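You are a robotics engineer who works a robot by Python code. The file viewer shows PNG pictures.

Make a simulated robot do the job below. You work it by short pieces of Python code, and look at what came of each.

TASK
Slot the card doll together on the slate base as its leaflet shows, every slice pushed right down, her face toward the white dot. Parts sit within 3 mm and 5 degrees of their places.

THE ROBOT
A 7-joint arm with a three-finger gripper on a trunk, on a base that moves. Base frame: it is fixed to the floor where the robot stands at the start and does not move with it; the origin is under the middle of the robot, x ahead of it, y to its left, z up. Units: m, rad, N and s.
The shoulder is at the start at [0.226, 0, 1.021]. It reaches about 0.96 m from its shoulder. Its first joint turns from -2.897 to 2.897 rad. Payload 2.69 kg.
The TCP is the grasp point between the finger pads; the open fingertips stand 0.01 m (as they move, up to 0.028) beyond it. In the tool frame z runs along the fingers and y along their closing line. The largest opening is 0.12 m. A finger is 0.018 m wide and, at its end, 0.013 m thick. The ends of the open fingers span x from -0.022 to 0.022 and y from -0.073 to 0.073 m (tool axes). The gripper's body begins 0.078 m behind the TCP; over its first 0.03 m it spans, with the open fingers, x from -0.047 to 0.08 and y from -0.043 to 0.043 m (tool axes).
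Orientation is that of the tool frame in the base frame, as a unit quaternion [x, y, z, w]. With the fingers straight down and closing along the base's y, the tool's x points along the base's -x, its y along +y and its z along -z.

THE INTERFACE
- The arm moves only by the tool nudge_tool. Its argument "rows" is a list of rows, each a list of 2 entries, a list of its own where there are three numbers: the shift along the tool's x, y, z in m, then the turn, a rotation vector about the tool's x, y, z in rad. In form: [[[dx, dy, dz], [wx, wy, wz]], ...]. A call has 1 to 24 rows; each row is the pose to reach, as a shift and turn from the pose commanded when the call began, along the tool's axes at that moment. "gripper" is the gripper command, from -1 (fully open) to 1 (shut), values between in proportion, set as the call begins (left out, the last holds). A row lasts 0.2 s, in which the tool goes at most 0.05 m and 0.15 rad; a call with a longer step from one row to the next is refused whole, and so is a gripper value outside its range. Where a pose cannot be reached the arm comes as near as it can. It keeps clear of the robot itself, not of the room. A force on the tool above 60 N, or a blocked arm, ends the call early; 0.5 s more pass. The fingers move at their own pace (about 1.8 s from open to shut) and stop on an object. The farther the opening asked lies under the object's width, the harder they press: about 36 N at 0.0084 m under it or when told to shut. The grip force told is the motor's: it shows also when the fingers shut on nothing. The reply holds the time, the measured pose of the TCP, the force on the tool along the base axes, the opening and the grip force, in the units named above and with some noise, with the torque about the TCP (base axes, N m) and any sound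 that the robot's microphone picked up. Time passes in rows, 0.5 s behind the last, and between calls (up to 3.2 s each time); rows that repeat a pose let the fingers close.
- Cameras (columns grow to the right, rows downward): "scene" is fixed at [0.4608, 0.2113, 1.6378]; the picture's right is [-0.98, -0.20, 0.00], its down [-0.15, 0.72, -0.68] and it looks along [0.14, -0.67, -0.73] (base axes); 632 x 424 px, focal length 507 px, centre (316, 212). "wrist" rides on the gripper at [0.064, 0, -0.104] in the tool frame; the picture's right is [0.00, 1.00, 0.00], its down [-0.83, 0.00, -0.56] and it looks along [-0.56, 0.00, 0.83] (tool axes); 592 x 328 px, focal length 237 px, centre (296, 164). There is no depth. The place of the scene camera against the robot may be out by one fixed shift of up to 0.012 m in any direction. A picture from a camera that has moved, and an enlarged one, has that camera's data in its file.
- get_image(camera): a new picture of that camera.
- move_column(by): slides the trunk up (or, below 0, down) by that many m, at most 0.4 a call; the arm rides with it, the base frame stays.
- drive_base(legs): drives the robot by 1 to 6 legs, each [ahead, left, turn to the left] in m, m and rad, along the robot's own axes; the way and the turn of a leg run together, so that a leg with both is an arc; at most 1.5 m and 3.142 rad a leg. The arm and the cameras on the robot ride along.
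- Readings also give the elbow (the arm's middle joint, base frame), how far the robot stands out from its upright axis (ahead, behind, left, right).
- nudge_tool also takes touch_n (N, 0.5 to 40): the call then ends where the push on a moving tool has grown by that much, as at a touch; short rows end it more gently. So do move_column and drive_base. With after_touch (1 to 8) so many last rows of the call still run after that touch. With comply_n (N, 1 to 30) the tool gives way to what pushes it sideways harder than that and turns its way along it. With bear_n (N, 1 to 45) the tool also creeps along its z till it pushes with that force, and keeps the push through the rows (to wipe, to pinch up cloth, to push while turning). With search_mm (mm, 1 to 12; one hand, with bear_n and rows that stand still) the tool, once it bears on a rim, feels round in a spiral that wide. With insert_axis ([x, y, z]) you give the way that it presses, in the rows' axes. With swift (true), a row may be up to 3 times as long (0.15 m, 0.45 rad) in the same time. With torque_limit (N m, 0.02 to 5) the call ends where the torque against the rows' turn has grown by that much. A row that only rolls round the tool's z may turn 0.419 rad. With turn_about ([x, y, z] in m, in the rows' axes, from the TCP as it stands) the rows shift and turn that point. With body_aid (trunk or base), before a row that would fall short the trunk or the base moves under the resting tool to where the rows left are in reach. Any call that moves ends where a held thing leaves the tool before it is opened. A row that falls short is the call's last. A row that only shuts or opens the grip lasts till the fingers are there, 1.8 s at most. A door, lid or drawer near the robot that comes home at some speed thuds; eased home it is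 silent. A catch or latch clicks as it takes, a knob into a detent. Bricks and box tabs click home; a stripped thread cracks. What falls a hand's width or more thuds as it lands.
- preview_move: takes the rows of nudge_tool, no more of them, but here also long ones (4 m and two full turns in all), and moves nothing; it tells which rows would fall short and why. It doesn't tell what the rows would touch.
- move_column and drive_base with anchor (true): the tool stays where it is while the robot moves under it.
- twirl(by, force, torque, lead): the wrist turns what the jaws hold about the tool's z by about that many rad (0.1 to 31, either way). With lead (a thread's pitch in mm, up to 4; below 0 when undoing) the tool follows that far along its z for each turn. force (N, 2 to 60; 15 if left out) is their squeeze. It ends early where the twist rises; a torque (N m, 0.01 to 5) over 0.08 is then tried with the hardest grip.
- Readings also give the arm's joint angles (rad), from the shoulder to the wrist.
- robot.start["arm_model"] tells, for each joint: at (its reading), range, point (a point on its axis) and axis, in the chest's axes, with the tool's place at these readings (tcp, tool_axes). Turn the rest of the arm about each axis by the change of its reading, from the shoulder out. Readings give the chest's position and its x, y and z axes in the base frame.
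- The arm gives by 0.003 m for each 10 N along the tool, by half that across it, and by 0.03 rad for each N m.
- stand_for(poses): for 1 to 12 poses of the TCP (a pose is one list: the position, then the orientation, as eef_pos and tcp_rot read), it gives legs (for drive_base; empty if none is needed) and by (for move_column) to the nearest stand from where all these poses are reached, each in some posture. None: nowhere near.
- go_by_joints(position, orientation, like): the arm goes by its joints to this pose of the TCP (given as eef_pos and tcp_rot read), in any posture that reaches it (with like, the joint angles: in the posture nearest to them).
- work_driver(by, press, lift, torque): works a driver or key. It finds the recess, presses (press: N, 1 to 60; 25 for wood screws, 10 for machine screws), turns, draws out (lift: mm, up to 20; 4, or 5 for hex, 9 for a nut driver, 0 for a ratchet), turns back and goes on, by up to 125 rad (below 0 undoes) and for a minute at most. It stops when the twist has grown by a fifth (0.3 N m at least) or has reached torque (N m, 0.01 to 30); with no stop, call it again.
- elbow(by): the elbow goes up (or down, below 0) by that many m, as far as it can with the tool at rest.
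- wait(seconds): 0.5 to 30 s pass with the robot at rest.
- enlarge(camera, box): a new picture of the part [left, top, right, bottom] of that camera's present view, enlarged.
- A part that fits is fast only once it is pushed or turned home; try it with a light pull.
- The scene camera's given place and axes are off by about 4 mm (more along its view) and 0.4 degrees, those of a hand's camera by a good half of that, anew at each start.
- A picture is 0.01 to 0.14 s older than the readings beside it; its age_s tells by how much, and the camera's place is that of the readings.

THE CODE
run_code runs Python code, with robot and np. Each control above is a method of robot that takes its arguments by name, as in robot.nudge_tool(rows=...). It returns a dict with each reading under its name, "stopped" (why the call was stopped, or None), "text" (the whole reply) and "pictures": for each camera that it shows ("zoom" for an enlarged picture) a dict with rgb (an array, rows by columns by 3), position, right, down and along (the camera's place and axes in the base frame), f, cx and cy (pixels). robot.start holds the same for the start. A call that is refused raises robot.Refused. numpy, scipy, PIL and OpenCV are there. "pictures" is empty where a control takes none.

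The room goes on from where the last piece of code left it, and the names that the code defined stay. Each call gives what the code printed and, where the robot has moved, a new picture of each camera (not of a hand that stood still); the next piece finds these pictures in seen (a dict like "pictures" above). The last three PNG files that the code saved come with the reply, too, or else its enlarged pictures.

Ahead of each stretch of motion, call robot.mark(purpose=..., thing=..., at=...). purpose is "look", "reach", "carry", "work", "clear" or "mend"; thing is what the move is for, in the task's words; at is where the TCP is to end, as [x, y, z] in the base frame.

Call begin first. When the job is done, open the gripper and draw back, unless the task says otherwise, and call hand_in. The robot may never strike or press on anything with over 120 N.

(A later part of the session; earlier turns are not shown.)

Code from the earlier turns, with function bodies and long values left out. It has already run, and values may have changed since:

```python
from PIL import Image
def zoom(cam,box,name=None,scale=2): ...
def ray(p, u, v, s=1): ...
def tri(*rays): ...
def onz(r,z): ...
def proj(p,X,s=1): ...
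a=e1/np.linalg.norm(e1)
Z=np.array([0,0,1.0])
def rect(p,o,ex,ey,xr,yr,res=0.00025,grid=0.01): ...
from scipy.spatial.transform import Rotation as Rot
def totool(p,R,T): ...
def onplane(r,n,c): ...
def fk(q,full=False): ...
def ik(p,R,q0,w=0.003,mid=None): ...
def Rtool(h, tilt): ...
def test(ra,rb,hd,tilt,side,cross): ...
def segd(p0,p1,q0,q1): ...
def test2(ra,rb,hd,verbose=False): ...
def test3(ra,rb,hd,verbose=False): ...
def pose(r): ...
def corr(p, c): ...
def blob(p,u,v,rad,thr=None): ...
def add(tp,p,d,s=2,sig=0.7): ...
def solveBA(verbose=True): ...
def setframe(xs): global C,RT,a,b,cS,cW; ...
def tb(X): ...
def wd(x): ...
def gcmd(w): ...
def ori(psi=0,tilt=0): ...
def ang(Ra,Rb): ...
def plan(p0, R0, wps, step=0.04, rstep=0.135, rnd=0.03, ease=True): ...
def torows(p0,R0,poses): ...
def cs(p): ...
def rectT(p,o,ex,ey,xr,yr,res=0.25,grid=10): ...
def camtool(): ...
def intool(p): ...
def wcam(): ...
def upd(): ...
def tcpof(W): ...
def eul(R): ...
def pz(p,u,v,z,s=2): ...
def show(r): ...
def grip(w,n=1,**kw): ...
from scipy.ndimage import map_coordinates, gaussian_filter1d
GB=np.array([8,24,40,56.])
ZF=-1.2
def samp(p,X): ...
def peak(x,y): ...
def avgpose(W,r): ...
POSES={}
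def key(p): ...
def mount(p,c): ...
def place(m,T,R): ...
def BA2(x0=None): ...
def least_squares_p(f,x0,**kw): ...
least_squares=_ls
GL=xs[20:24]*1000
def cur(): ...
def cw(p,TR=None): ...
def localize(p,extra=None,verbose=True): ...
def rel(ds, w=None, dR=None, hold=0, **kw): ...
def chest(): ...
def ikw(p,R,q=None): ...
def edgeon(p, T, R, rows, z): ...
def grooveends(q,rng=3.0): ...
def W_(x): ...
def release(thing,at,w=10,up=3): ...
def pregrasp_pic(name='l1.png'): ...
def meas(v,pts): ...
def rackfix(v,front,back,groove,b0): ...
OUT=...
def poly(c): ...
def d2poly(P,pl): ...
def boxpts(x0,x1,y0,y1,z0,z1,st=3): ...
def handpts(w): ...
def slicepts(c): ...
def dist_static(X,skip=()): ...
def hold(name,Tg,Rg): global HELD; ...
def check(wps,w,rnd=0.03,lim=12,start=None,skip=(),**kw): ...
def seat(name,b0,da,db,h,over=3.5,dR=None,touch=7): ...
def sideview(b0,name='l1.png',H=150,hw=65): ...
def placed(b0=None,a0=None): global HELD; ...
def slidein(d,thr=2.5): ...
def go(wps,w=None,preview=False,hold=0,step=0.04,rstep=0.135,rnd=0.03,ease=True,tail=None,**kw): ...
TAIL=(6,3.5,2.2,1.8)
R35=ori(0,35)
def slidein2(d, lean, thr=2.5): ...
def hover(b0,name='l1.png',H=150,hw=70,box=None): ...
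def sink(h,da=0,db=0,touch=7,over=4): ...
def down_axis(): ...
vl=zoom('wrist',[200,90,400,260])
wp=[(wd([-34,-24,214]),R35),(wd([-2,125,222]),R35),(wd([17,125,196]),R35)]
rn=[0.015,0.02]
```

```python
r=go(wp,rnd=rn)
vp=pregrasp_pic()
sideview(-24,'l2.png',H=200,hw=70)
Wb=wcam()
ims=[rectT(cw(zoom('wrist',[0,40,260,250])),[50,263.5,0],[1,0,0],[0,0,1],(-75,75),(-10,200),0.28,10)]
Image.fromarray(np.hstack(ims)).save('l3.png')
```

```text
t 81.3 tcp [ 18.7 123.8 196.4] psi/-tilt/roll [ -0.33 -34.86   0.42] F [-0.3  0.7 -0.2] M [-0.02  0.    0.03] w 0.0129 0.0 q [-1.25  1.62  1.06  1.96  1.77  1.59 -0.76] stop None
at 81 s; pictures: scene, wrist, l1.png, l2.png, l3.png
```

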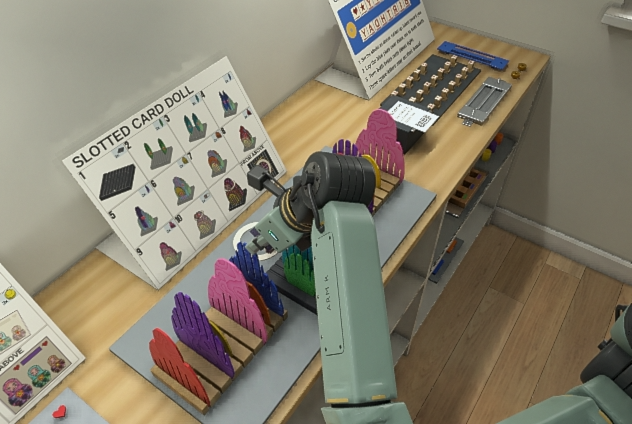

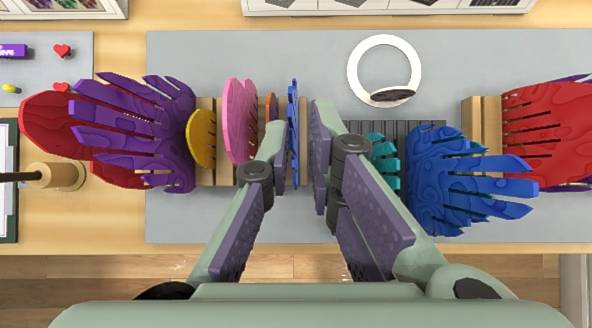

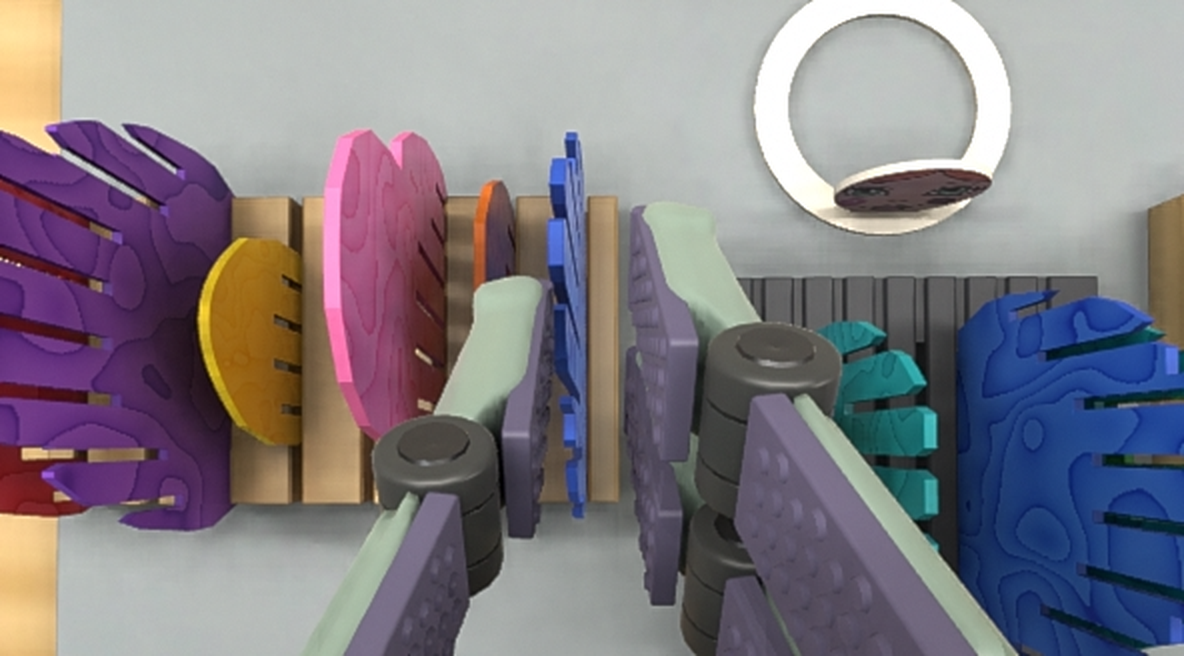

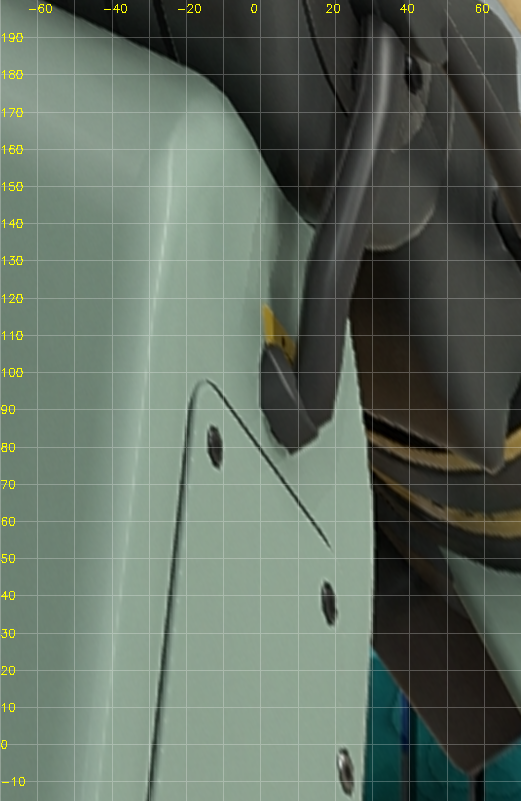

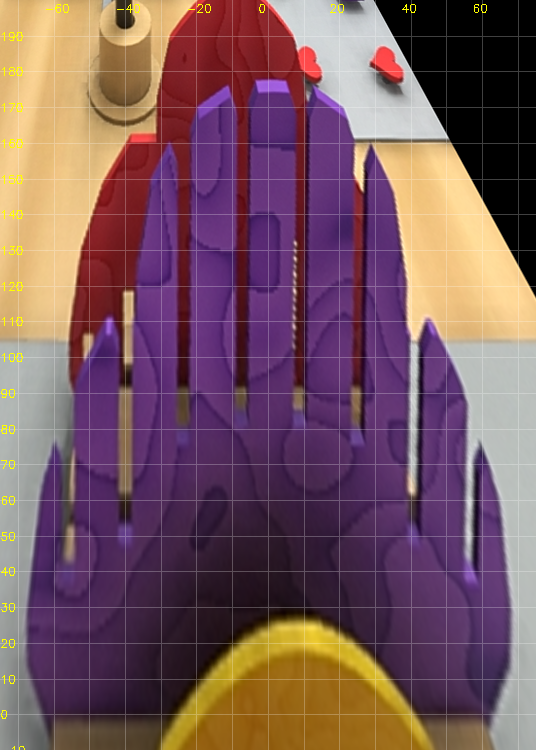

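```python
meas(vp,[(556,236,170),(558,170,165),(582,495,1.2),(582,198,1.2)])
T,R=cur(); t=tb(T); print(t)
top=pz(cw(vp),556,236,170)[1]; gr=pz(cw(vp),582,400,1.2)[1]
vg=slidein2([38.5-t[0],gr-t[1]-0.6,159-t[2]],(top-gr)*0.8)
```

```text
(556, 236) [ 51.34 130.06 170.  ]
(558, 170) [ 65.21 129.8  165.  ]
(582, 495) [ -7.2 125.5   1.2]
(582, 198) [108.93 125.11   1.2 ]
[ 18.7261 123.7867 196.3509]
t 82.7 tcp [ 37.5 129.9 161. ] psi/-tilt/roll [ -0.31 -35.03   0.52] F [-0.7  0.6 -1. ] M [ 0.01 -0.02  0.02] w 0.0129 0.0 q [-1.24  1.58  1.14  1.94  1.84  1.53 -0.74] stop None
t 83.4 tcp [ 36.8 125.2 160.6] psi/-tilt/roll [ -0.26 -35.01   0.37] F [ 1.  -0.3  0.3] M [ 0.   -0.01 -0.02] w 0.0029 22.8 q [-1.24  1.58  1.14  1.94  1.84  1.54 -0.75] stop None
at 83 s; pictures: scene, wrist, l2.png
```

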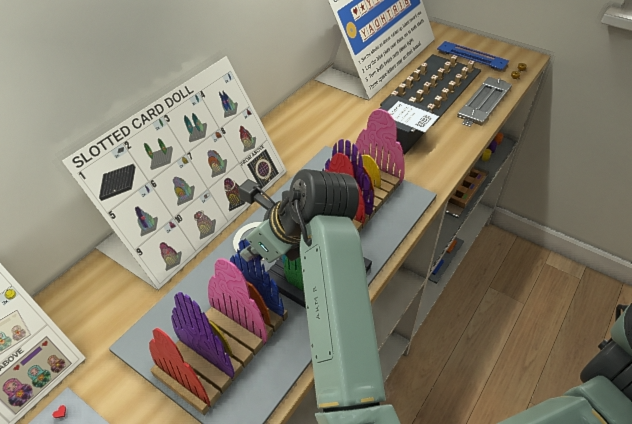

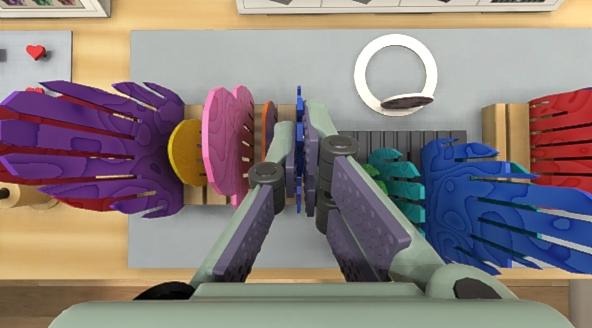

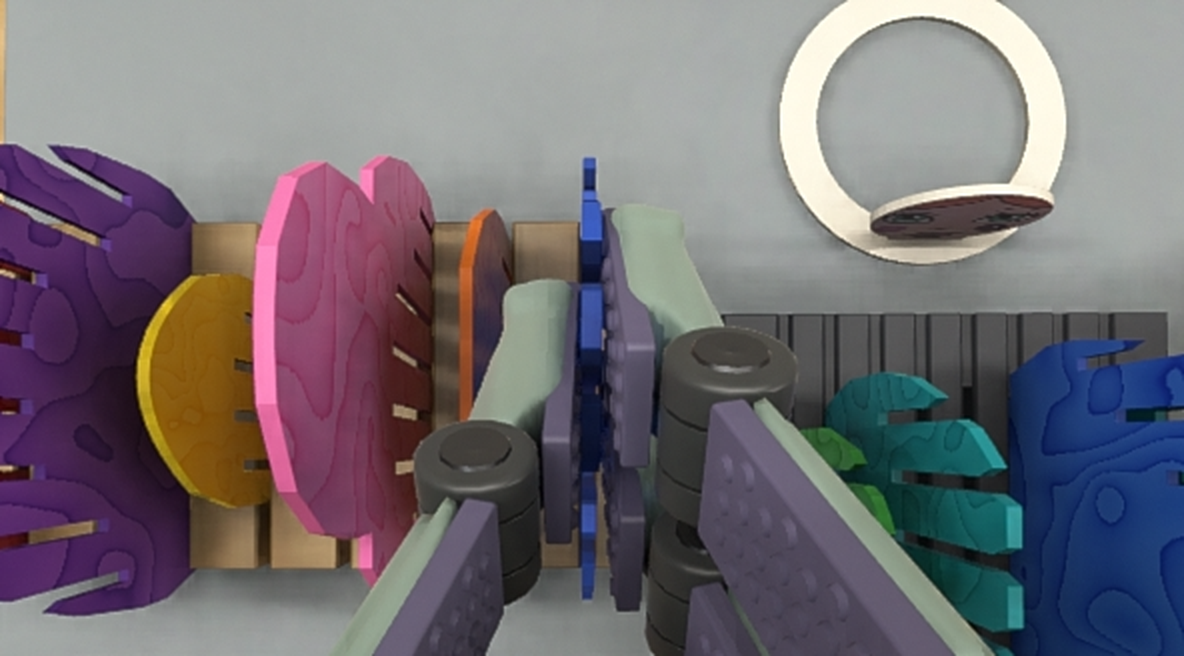

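```python
Tg,Rg=rackfix(vg,(300,567.5),(540,223),(586,400),125)
g=tb(Tg); off=g-[50,g[1],-20]; print(off)
hold('blue2',Tg,Rg)
wp=[(wd([g[0]-10,g[1],328]),R35),(wd([off[0],24,328]),R35),(wd([off[0],24,off[2]+3.5]),R35)]
rn=[0.05,0.015]
check(wp+[(wd([off[0],24,off[2]-12]),R35)],3,rnd=rn+[0.001])
robot.mark(purpose='carry',thing='second blue slice',at=W_([off[0],24,off[2]-12]))
r=go(wp,rnd=rn,tail=TAIL)
Tl,Rl=hover(24)
```

```text
rackfix [ 1.37 -0.23  0.49] [ 38.22 124.94 161.05]
[-11.7832   0.     181.0484]
t 86.8 tcp [-11.1  24.2 183.3] psi/-tilt/roll [ -0.25 -35.03   0.39] F [-0.7  0.2  0. ] M [-0.01  0.01  0.  ] w 0.0029 32.8 q [-1.13  1.7   1.12  2.1   1.77  1.61 -1.05] stop None
no features
bottom edge ends [-46.94  25.23   2.25] [48.46 25.18  2.29] mid a 0.76
cam [-16.72  25.84 306.68]
at 87 s; pictures: scene, wrist, l1.png
```

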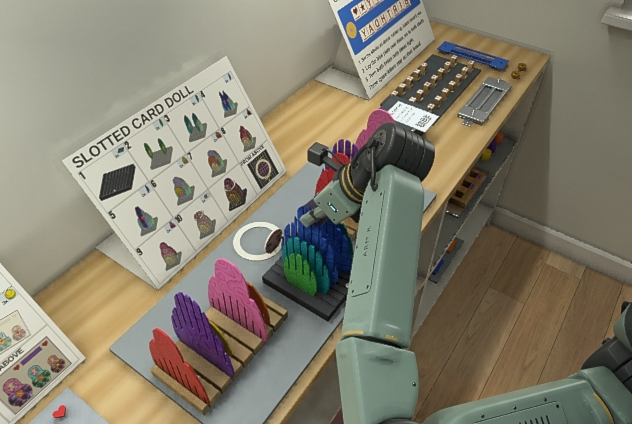

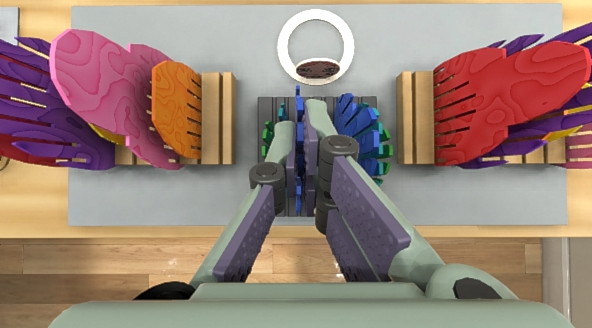

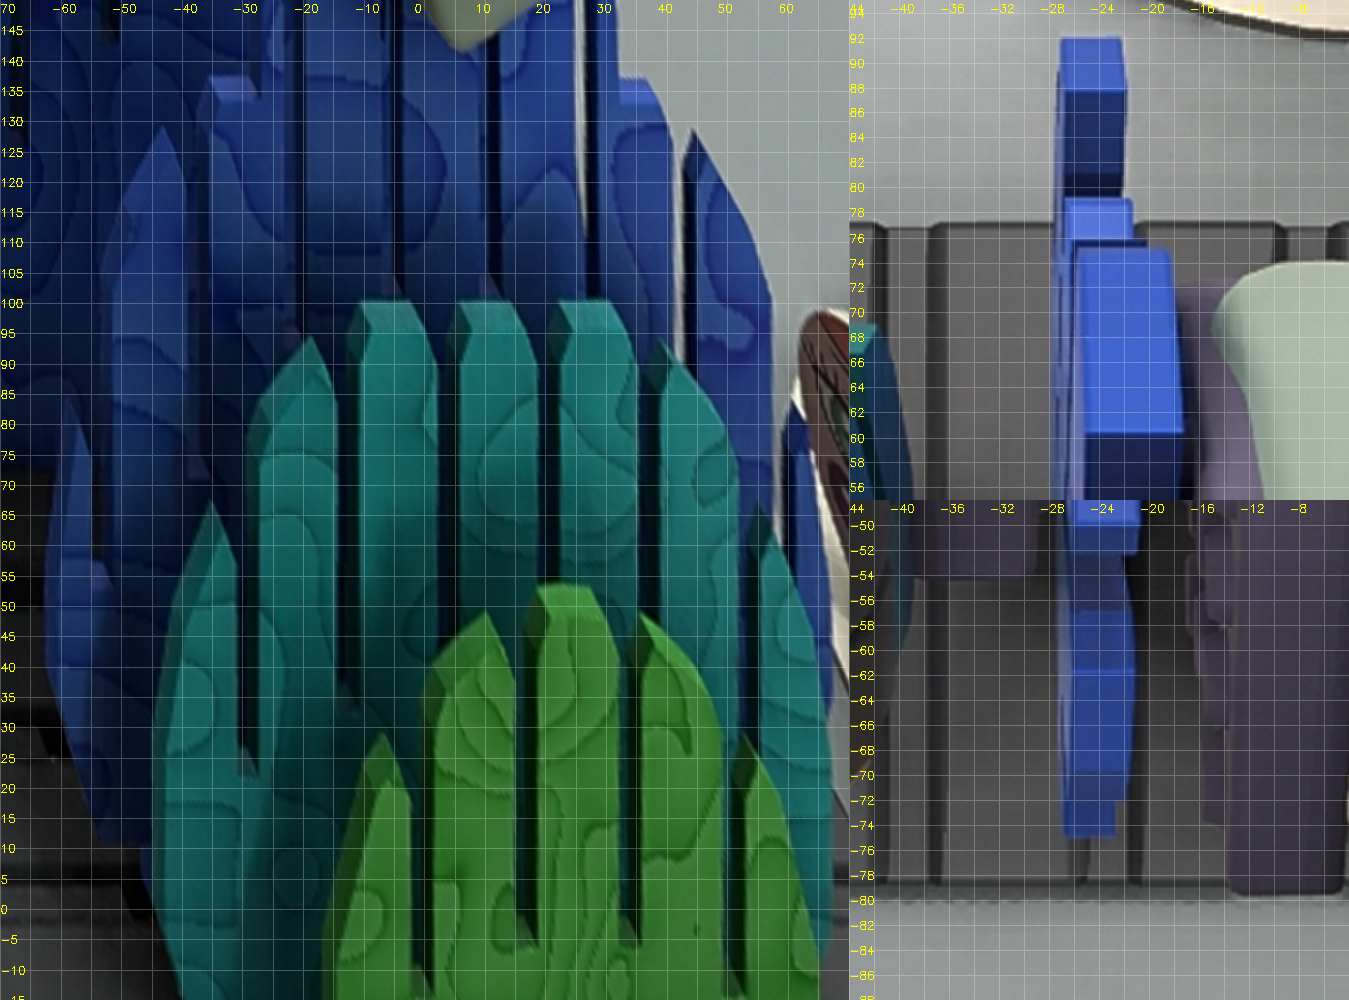

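```python
def stripfeat(q,rng=2.5):
    # filler strips near the base's ends (lateral fix) and the base's front/back edges (lengthwise fix)
    out=[]
    for b0 in np.r_[GB,-GB]:
        for a0 in (-74,74):
            db=np.arange(-rng-3,rng+3.01,0.1); da=np.arange(-2,2.01,0.2)
            I,ok=samp(q,wd(np.stack(np.broadcast_arrays(a0+da[:,None],b0+db[None,:],ZF),-1)))
            g=I.mean(2)
            if not ok or (I.max(2)-I.min(2)).max()>22 or g.max()>160: continue
            gr=gaussian_filter1d(g.mean(0),2,order=1)*10; k=17; bc,s1=peak(db[k:-k],gr[:-2*k]-gr[2*k:])
            if bc is not None and s1>25: out.append(('b',np.array([a0,b0,ZF]),np.array([a0,b0+bc,ZF]),bc))
    for b0 in (-68,-48,-32,-16,0,16,32,48,68):
        da=np.arange(-rng-1.5,rng+1.51,0.1); db=np.arange(-3,3.01,0.3)
        I,ok=samp(q,wd(np.stack(np.broadcast_arrays(77.65+da[:,None],b0+db[None,:],0),-1)))
        if not ok or (I.max(2)-I.min(2)).max()>25: continue
        gr=gaussian_filter1d(I.mean(2).mean(1),2,order=1)*10; ac,s1=peak(da,gr)
        if ac is not None and s1>50: out.append(('a',np.array([77.65,b0,0]),np.array([77.65+ac,b0,0]),ac))
    res=[]
    for t in 'ab':
        o=[x for x in out if x[0]==t]
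        if o: m=np.median([x[3] for x in o]); res+=[x for x in o if abs(x[3]-m)<0.7]
    return res
def localize(p,verbose=True):
    T,R=POSES[key(p)]; q=cw(p); e=grooveends(q); sf=stripfeat(q)
    F=[(0,np.array([k[2]*GL[k[0]],k[1]*GB[k[0]],ZF]),proj(q,wd([v[0],v[1],ZF]))) for k,v in e.items()]
    F+=[(1,x[1],x[2]) for x in F]
    F+=[(0 if x[0]=='a' else 1,x[1],proj(q,wd(x[2]))) for x in sf]
    if not F: print('no features'); return T,R
    def f(x):
        qq=cw(p,(T+x[:3],Rot.from_rotvec(x[3:]).as_matrix()@R))
        return np.r_[[(pz(qq,u[0],u[1],X[2],1)[ax]-X[ax])/0.15 for ax,X,u in F],x[:3]/0.0007,x[3:]/0.001]
    s=least_squares(f,np.zeros(6),loss='soft_l1',f_scale=1.5,x_scale=0.001)
    Tn,Rn=T+s.x[:3],Rot.from_rotvec(s.x[3:]).as_matrix()@R
    if verbose: print('loc n',sum(x[0]==0 for x in F),sum(x[0]==1 for x in F),'rms',np.sqrt(np.mean(s.fun**2)).round(2),'tcp',tb(Tn).round(2),eul(Rn).round(2),'shift',(s.x[:3]@RT*1000).round(2))
    return Tn,Rn
localize(zoom('wrist',[235,85,400,235]))
robot.mark(purpose='work',thing='second blue slice',at=W_([-12,24,169]))
r=rel([[-1.7,-1.1,-0.3],[-1.7,-1.1,-0.8]],dR=[[-0.5,0,0]]*2)
Tl,Rl=hover(24,box=[235,85,400,235])
```

```text
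loc n 6 5 rms 0.62 tcp [-10.61  24.81 183.8 ] [ -0.3  -35.04   0.41] shift [0.48 0.61 0.49]
t 87.4 tcp [-11.4  23.5 183.7] psi/-tilt/roll [  0.18 -34.86  -0.45] F [-0.7  0.9 -0.1] M [ 0.02 -0.01  0.02] w 0.0029 33.0 q [-1.13  1.69  1.11  2.1   1.77  1.61 -1.05] stop None
loc n 6 5 rms 0.25 tcp [-11.75  23.73 183.9 ] [  0.16 -34.86  -0.44] shift [-0.31  0.2   0.2 ]
bottom edge ends [-48.14  22.65   2.96] [47.26 22.48  2.7 ] mid a -0.44
cam [-17.    26.84 307.26]
at 87 s; pictures: scene, wrist, l1.png
```

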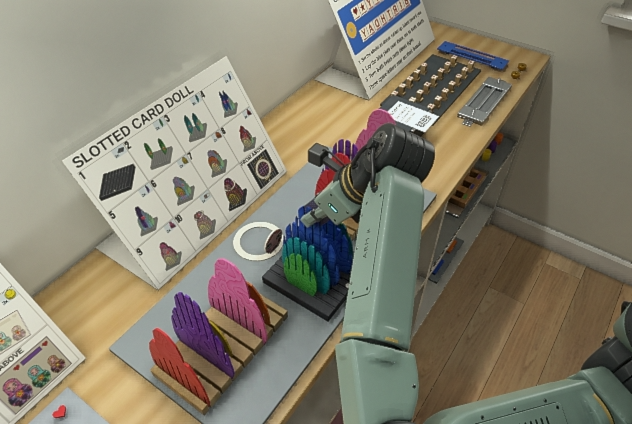

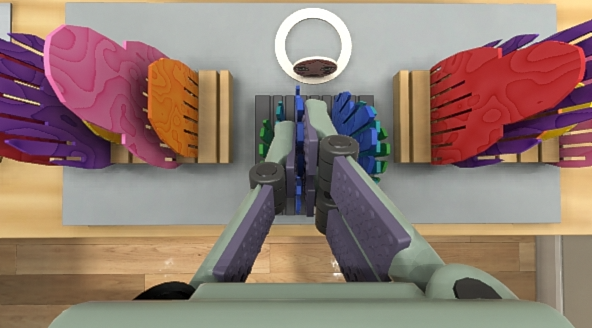

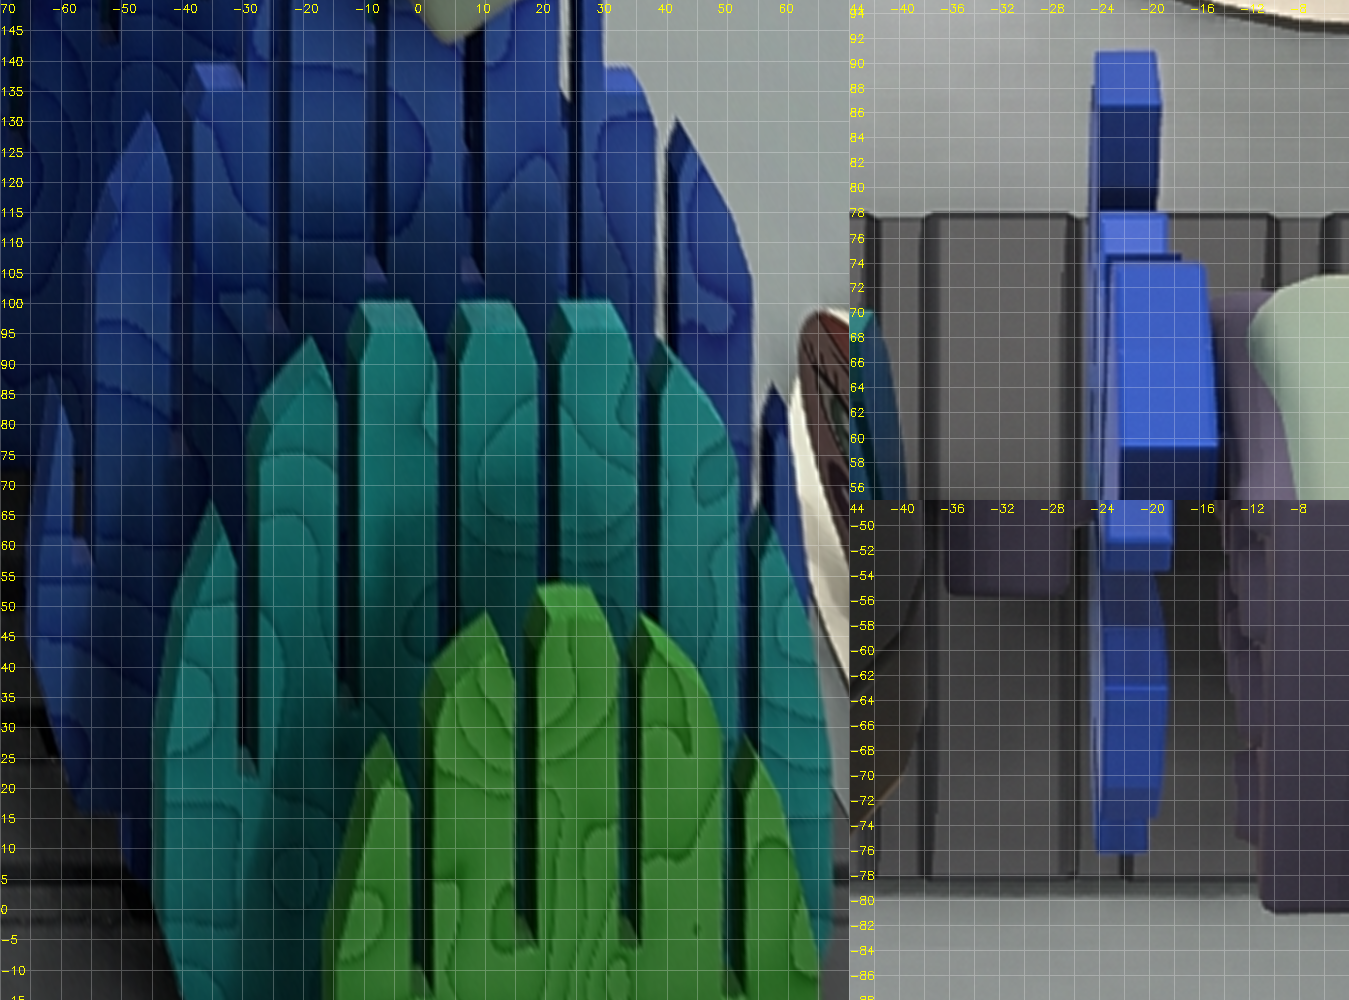

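```python
r=rel([[0.2,0.1,0]]*7,bear_n=2.5,insert_axis=down_axis())
Tl,Rl=hover(24,box=[235,85,400,235])
```

```text
t 89.1 tcp [-11.3  23.5 177. ] psi/-tilt/roll [  0.15 -34.85  -0.34] F [-0.7  0.5 -0.3] M [ 0.02 -0.03 -0.01] w 0.0029 33.3 q [-1.13  1.68  1.13  2.11  1.78  1.6  -1.06] stop None
    ['mean force: [0.32, 0.16, -0.04]']
loc n 6 5 rms 0.29 tcp [-11.32  23.69 177.08] [  0.11 -34.85  -0.33] shift [0.01 0.2  0.08]
bottom edge ends [-47.73  22.89  -3.87] [47.67 22.76 -4.13] mid a -0.03
cam [-16.56  26.6  300.44]
at 89 s; pictures: scene, wrist, l1.png
```

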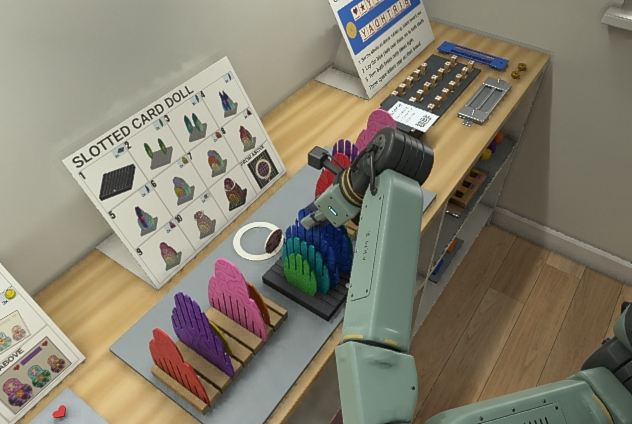

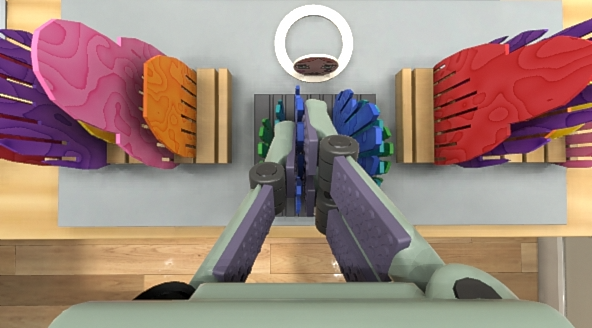

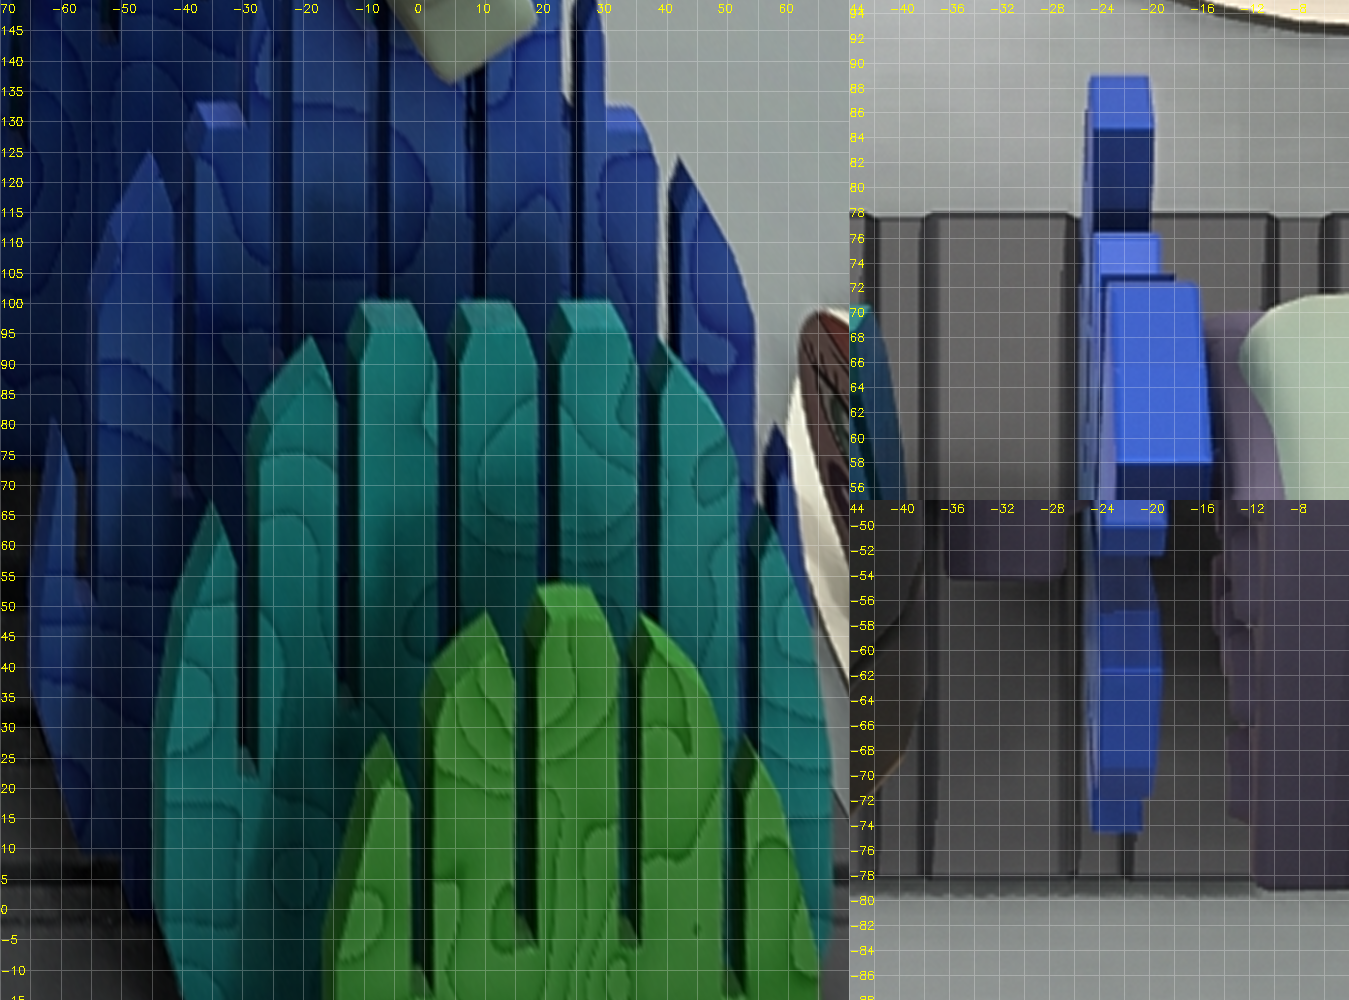

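```python
r=rel([[0,0.1,-z] for z in (3,6,8.5,10,11.2)])
cur(); vl=zoom('wrist',[235,85,400,235]); Tl,Rl=localize(vl)
sideview(24,H=195,hw=70)
```

```text
t 90.2 tcp [-13.3  24.3 168.4] psi/-tilt/roll [  0.27 -35.08  -0.41] F [1.1 0.6 7.6] M [-0.03  0.06  0.02] w 0.0029 32.9 q [-1.14  1.67  1.14  2.13  1.8   1.59 -1.06] stop None
loc n 7 5 rms 0.54 tcp [-12.32  23.79 169.04] [  0.22 -35.1   -0.41] shift [ 0.96 -0.55  0.68]
at 90 s; pictures: scene, wrist, l1.png
```

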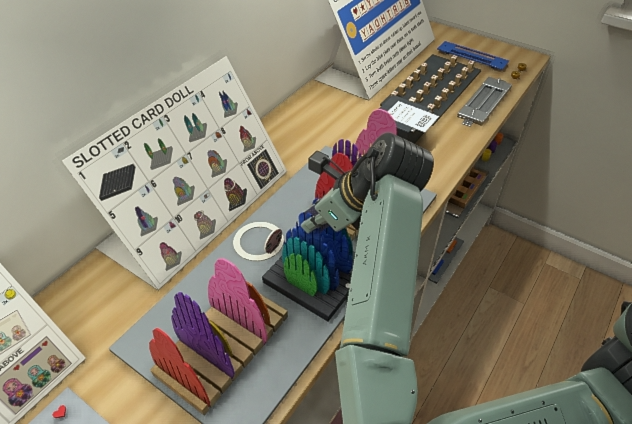

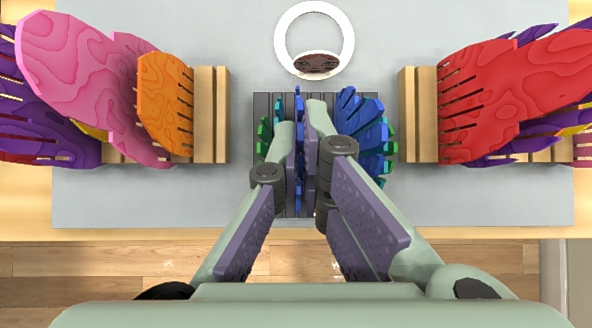

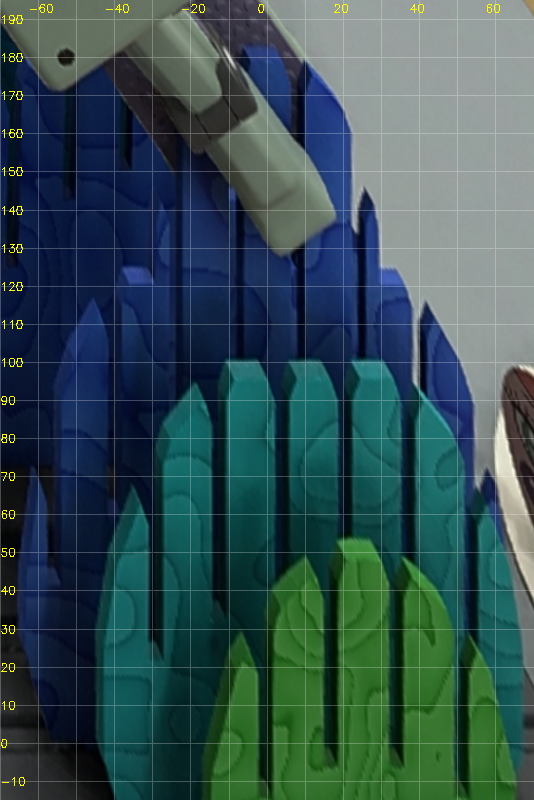

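```python
OUT['blue']=[(47.7,-12),(48,0),(56,0),(63,24),(63,48),(59,68),(54,90),(44,110),(37,119.5),(30,119.5),(29,142),(22,161),(12,174),(4,178.3)]
OUT['purple']=[(51.7,-12),(52,0),(61,0),(67,24),(67,50),(60,81),(54,97),(44,117),(38,119.5),(37,140),(33,157),(28,169),(22,178),(12,184),(6,185.5)]
for c_,l_ in (('red','blue'),('pink','purple')): OUT[c_]=[(OUT[l_][2][0],0)]+OUT[l_][3:]
placed(b0=24)
release('second blue slice',[-32,24,205],up=3,w=13.5)
robot.mark(purpose='reach',thing='purple slice',at=W_([26.9,265,176.8]))
wp=[(wd([-34,24,216]),R35),(wd([-4,266,222]),R35),(wd([9.7,266,201.4]),R35)]
rn=[0.015,0.015]
check(wp+[(wd([26.9,265,176.8]),R35)],13,rnd=rn+[0.001],lim=15)
r=go(wp,rnd=rn)
vp=pregrasp_pic()
sideview(24,'l2.png',H=200,hw=70)
```

```text
t 91.0 tcp [-13.3  24.8 167.5] psi/-tilt/roll [  0.24 -35.09  -0.47] F [ 0.  -0.6 -0.2] M [ 0.02 -0.01 -0.05] w 0.0128 0.1 q [-1.14  1.67  1.14  2.13  1.8   1.59 -1.06] stop None
  near ('hand', 'blue2') (4.3, [-16.0, 25.0, 173.0])
  near ('hand', 'purple2') (4.4, [17.0, 266.0, 192.0])
t 93.4 tcp [ 12.  264.  203.1] psi/-tilt/roll [ -0.14 -34.82   0.06] F [-0.8  0.  -0.3] M [-0.03 -0.01  0.01] w 0.0128 0.1 q [-1.44  1.57  1.02  1.78  1.71  1.56 -0.4 ] stop None
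at 93 s; pictures: scene, wrist, l1.png, l2.png
```

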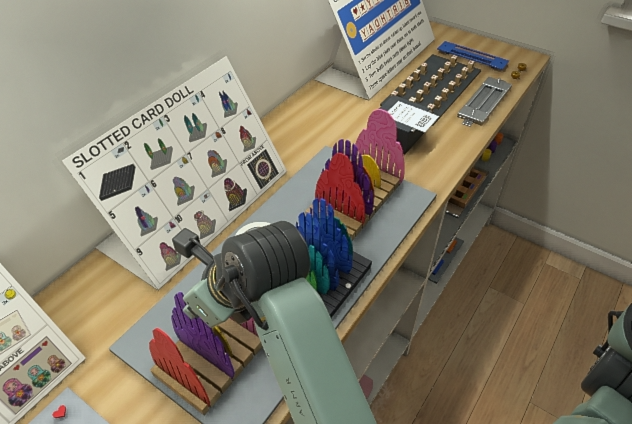

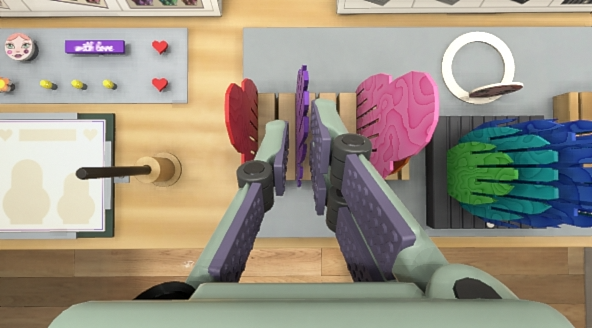

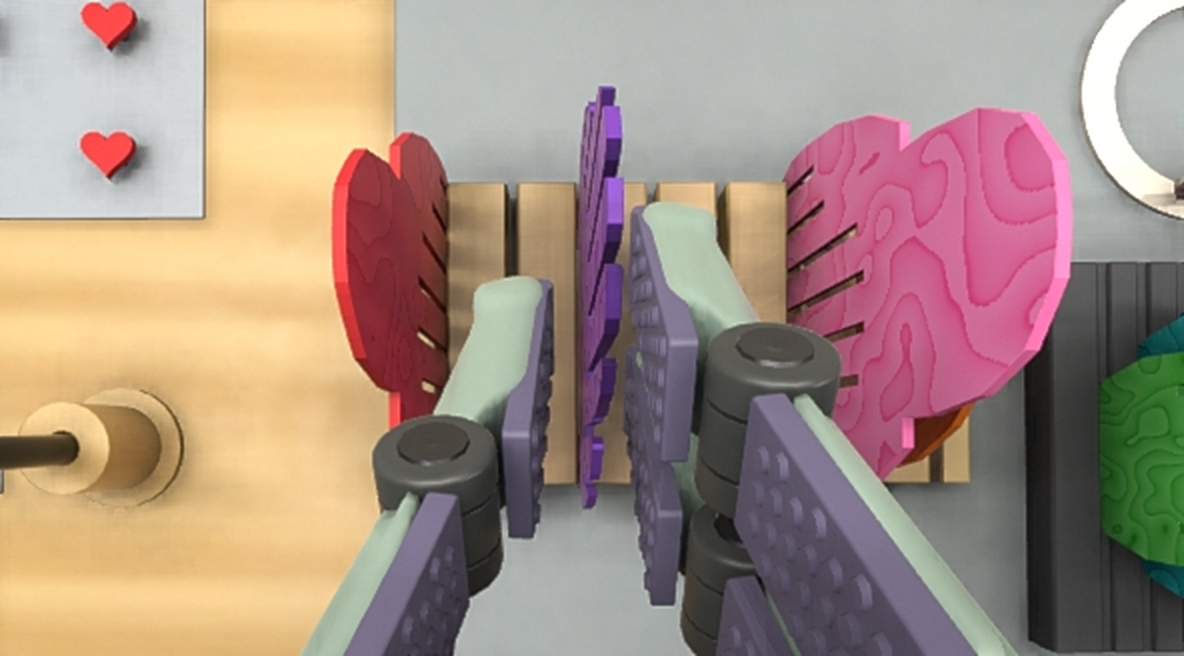

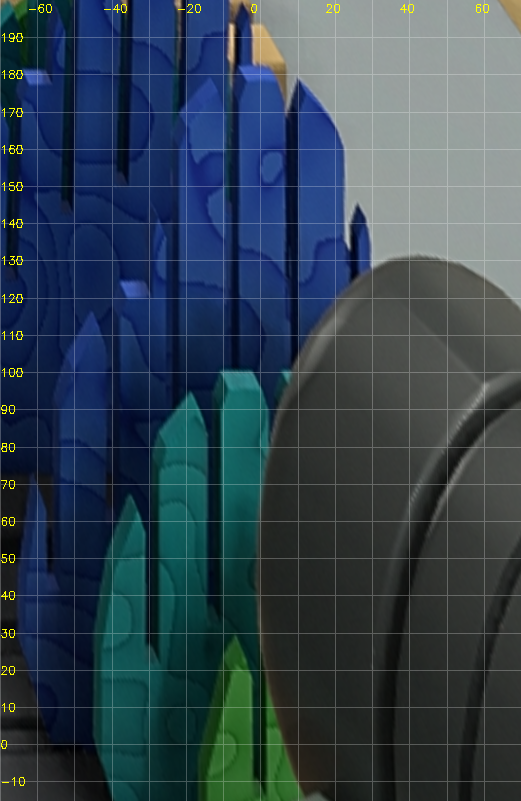

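```python
meas(vp,[(615,195,177),(614,290,173),(582,478,1.2),(582,183,1.2)])
Tp,Rp=rackfix(vp,(550,483),(550,183),(582,400),265); t=tb(Tp)
top=pz(cw(vp,(Tp,Rp)),615,230,176)[1]; print(top)
vg=slidein2([27.4-t[0],264.4-t[1],176.8-t[2]],(top-264.4)*0.75)
```

```text
(615, 195) [ 52.05 259.27 177.  ]
(614, 290) [ 35.3  259.35 173.  ]
(582, 478) [ -7.76 264.67   1.2 ]
(582, 183) [110.08 264.25   1.2 ]
rackfix [-0.21  0.38 -0.11] [ 11.8  264.4  202.99]
259.643368344484
t 94.6 tcp [ 26.1 260.9 177. ] psi/-tilt/roll [ -0.05 -34.83   0.  ] F [0.5 0.3 0.2] M [0.03 0.02 0.02] w 0.0128 0.0 q [-1.42  1.54  1.07  1.78  1.75  1.52 -0.41] stop None
t 95.2 tcp [ 26.7 264.5 176.6] psi/-tilt/roll [ -0.06 -34.88   0.06] F [0.  0.8 1. ] M [-0.02  0.01  0.01] w 0.003 22.4 q [-1.42  1.54  1.06  1.78  1.75  1.52 -0.4 ] stop None
at 95 s; pictures: scene, wrist, l2.png
```

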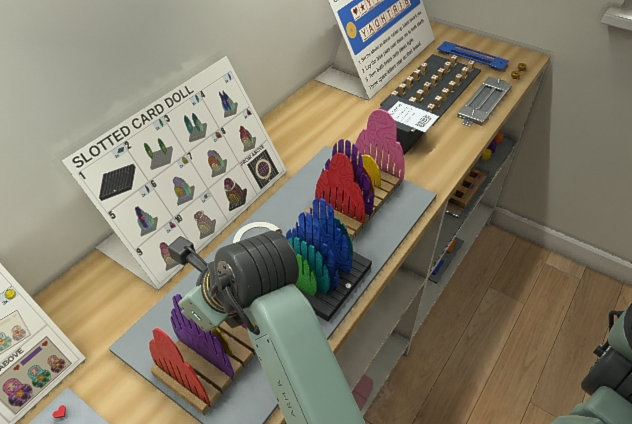

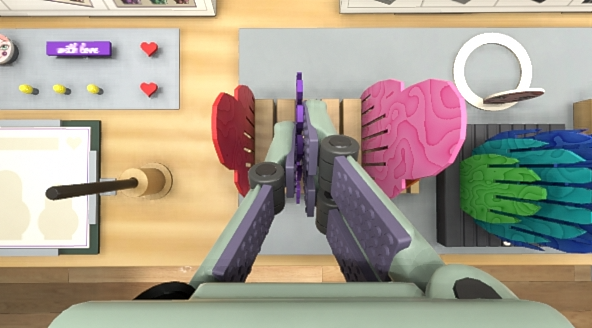

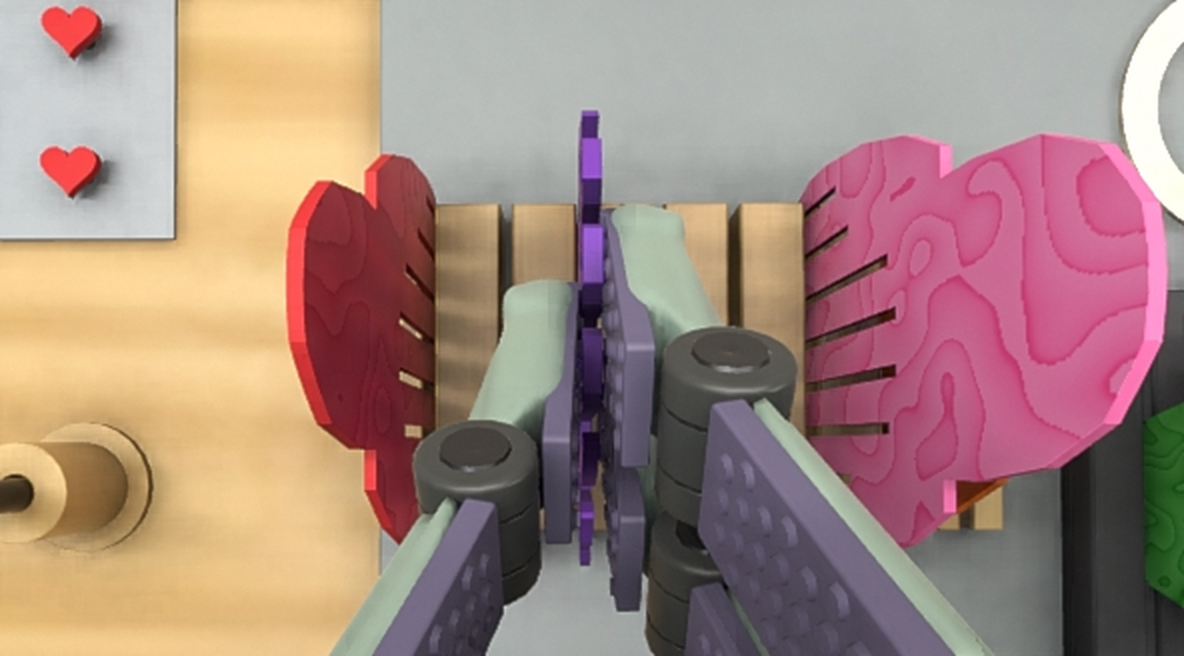

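```python
Tg,Rg=rackfix(vg,(990,528.5),(550,205),(584,400),265)
g=tb(Tg); off=g-[50,g[1],-20]; print(off)
hold('purple2',Tg,Rg)
def rollR(R,deg): return Rot.from_rotvec(a*np.radians(deg)).as_matrix()@R
Rp_=rollR(R35,0.45)
wp=[(wd([g[0]-12,g[1],385]),R35),(wd([off[0],100,396]),R35),(wd([off[0],5.7,396]),Rp_),(wd([off[0],5.7,off[2]+3.5]),Rp_)]
rn=[0.06,0.03,0.012]
check(wp+[(wd([off[0],5.7,off[2]-12]),Rp_)],3,rnd=rn+[0.001])
go(wp,preview=True,rnd=rn,tail=TAIL)
```

```text
rackfix [0.85 0.48 0.78] [ 27.52 264.98 177.38]
[-22.4792   0.     197.383 ]
  near ('hand', 'blue2') (1.8, [-22.0, 6.0, 191.0])
22 every row is in reach
at 95 s; pictures: scene, wrist
```

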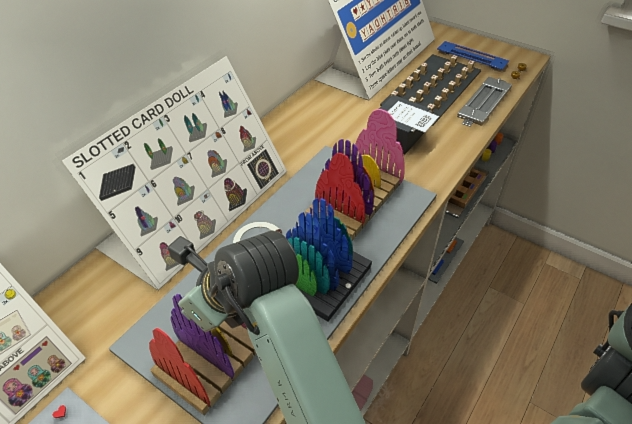

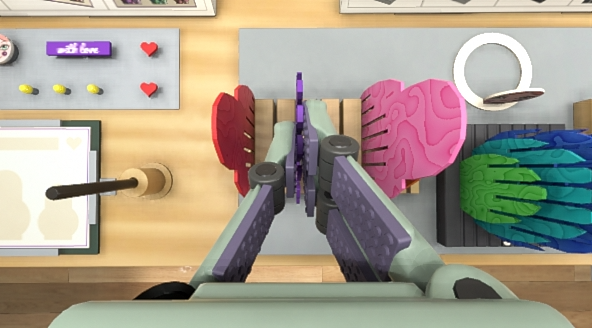

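```python
robot.mark(purpose='carry',thing='purple slice',at=W_([off[0],5.7,off[2]-12]))
r=go(wp,rnd=rn,tail=TAIL,step=0.036)
Tl,Rl=hover(8,box=[225,85,385,235],H=200)
```

```text
t 100.2 tcp [-22.1   6.  200.2] psi/-tilt/roll [ -0.22 -35.12   0.58] F [-0.5 -0.2  0. ] M [-0.02  0.01 -0.01] w 0.003 33.4 q [-1.13  1.81  1.12  2.11  1.69  1.56 -1.11] stop None
loc n 6 4 rms 0.43 tcp [-21.49   6.11 200.56] [ -0.2  -35.14   0.59] shift [0.65 0.09 0.39]
bottom edge ends [-49.83   7.69   3.05] [53.57  7.94  3.52] mid a 1.87
cam [-27.35   7.39 323.92]
at 100 s; pictures: scene, wrist, l1.png
```

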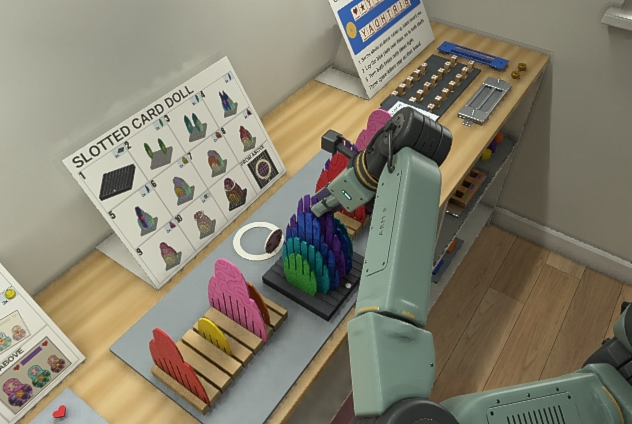

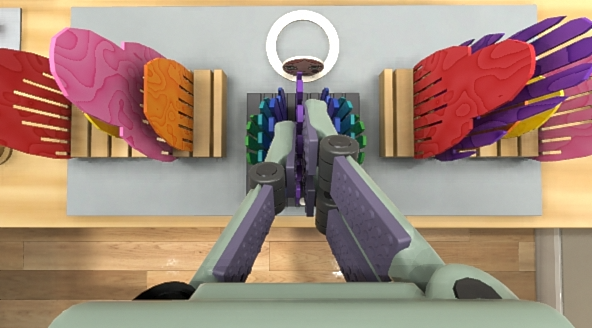

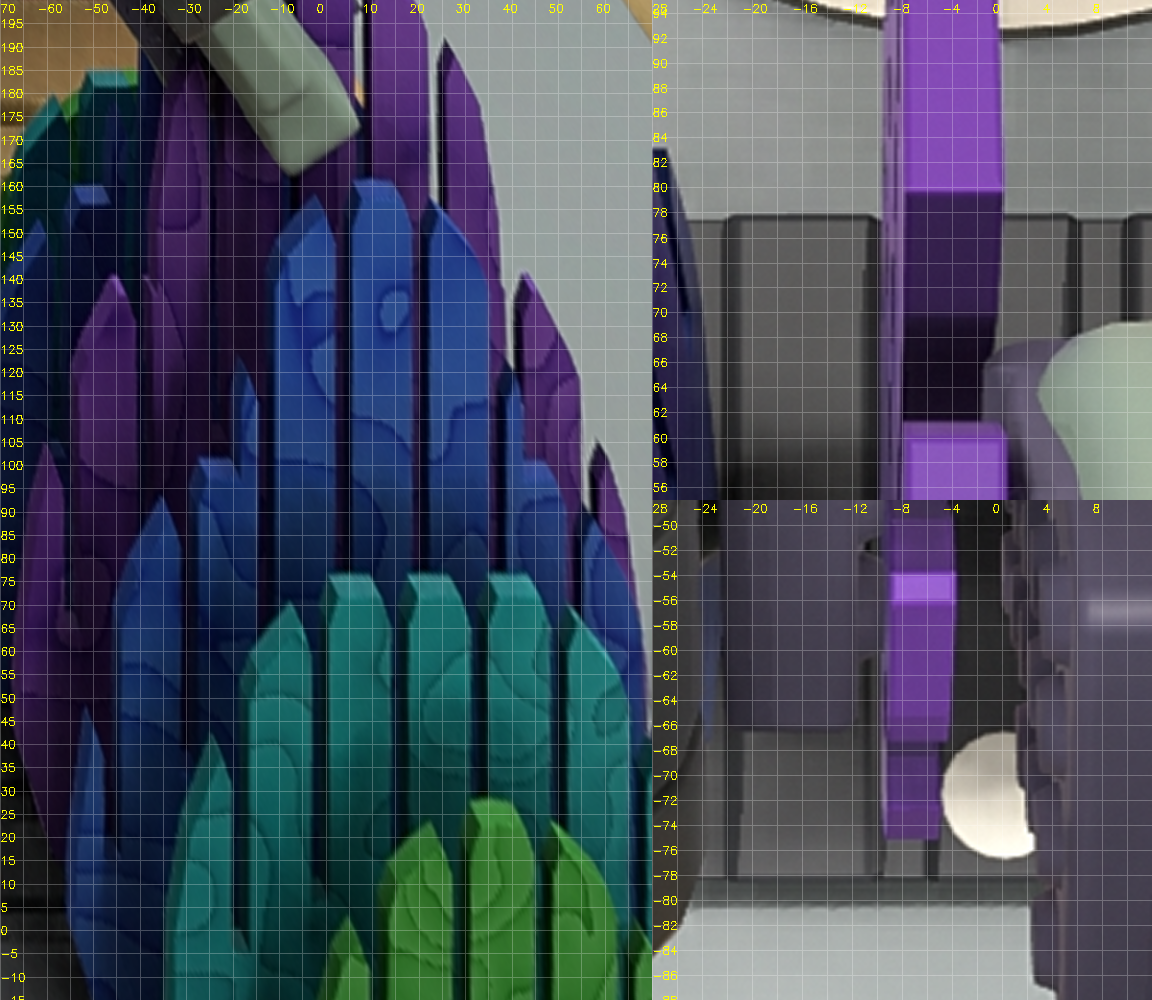

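```python
robot.mark(purpose='work',thing='purple slice',at=W_([-23,5.9,185.4]))
r=rel([[-1.5,-0.3,0]]*8,bear_n=2.0,insert_axis=down_axis())
Tl,Rl=hover(8,box=[225,85,385,235],H=200)
```

```text
t 102.0 tcp [-24.    6.5 195. ] psi/-tilt/roll [ -0.21 -35.21   0.51] F [-0.2 -0.3 -0.1] M [-0.04  0.02  0.02] w 0.003 33.4 q [-1.13  1.8   1.13  2.12  1.7   1.56 -1.12] stop None
    ['mean force: [-0.06, -0.16, -0.3]']
loc n 6 3 rms 0.55 tcp [-23.27   6.34 195.38] [ -0.22 -35.23   0.51] shift [ 0.74 -0.14  0.4 ]
bottom edge ends [-51.27   7.74  -2.18] [52.13  7.87 -1.54] mid a 0.43
cam [-29.33   7.76 318.73]
at 102 s; pictures: scene, wrist, l1.png
```

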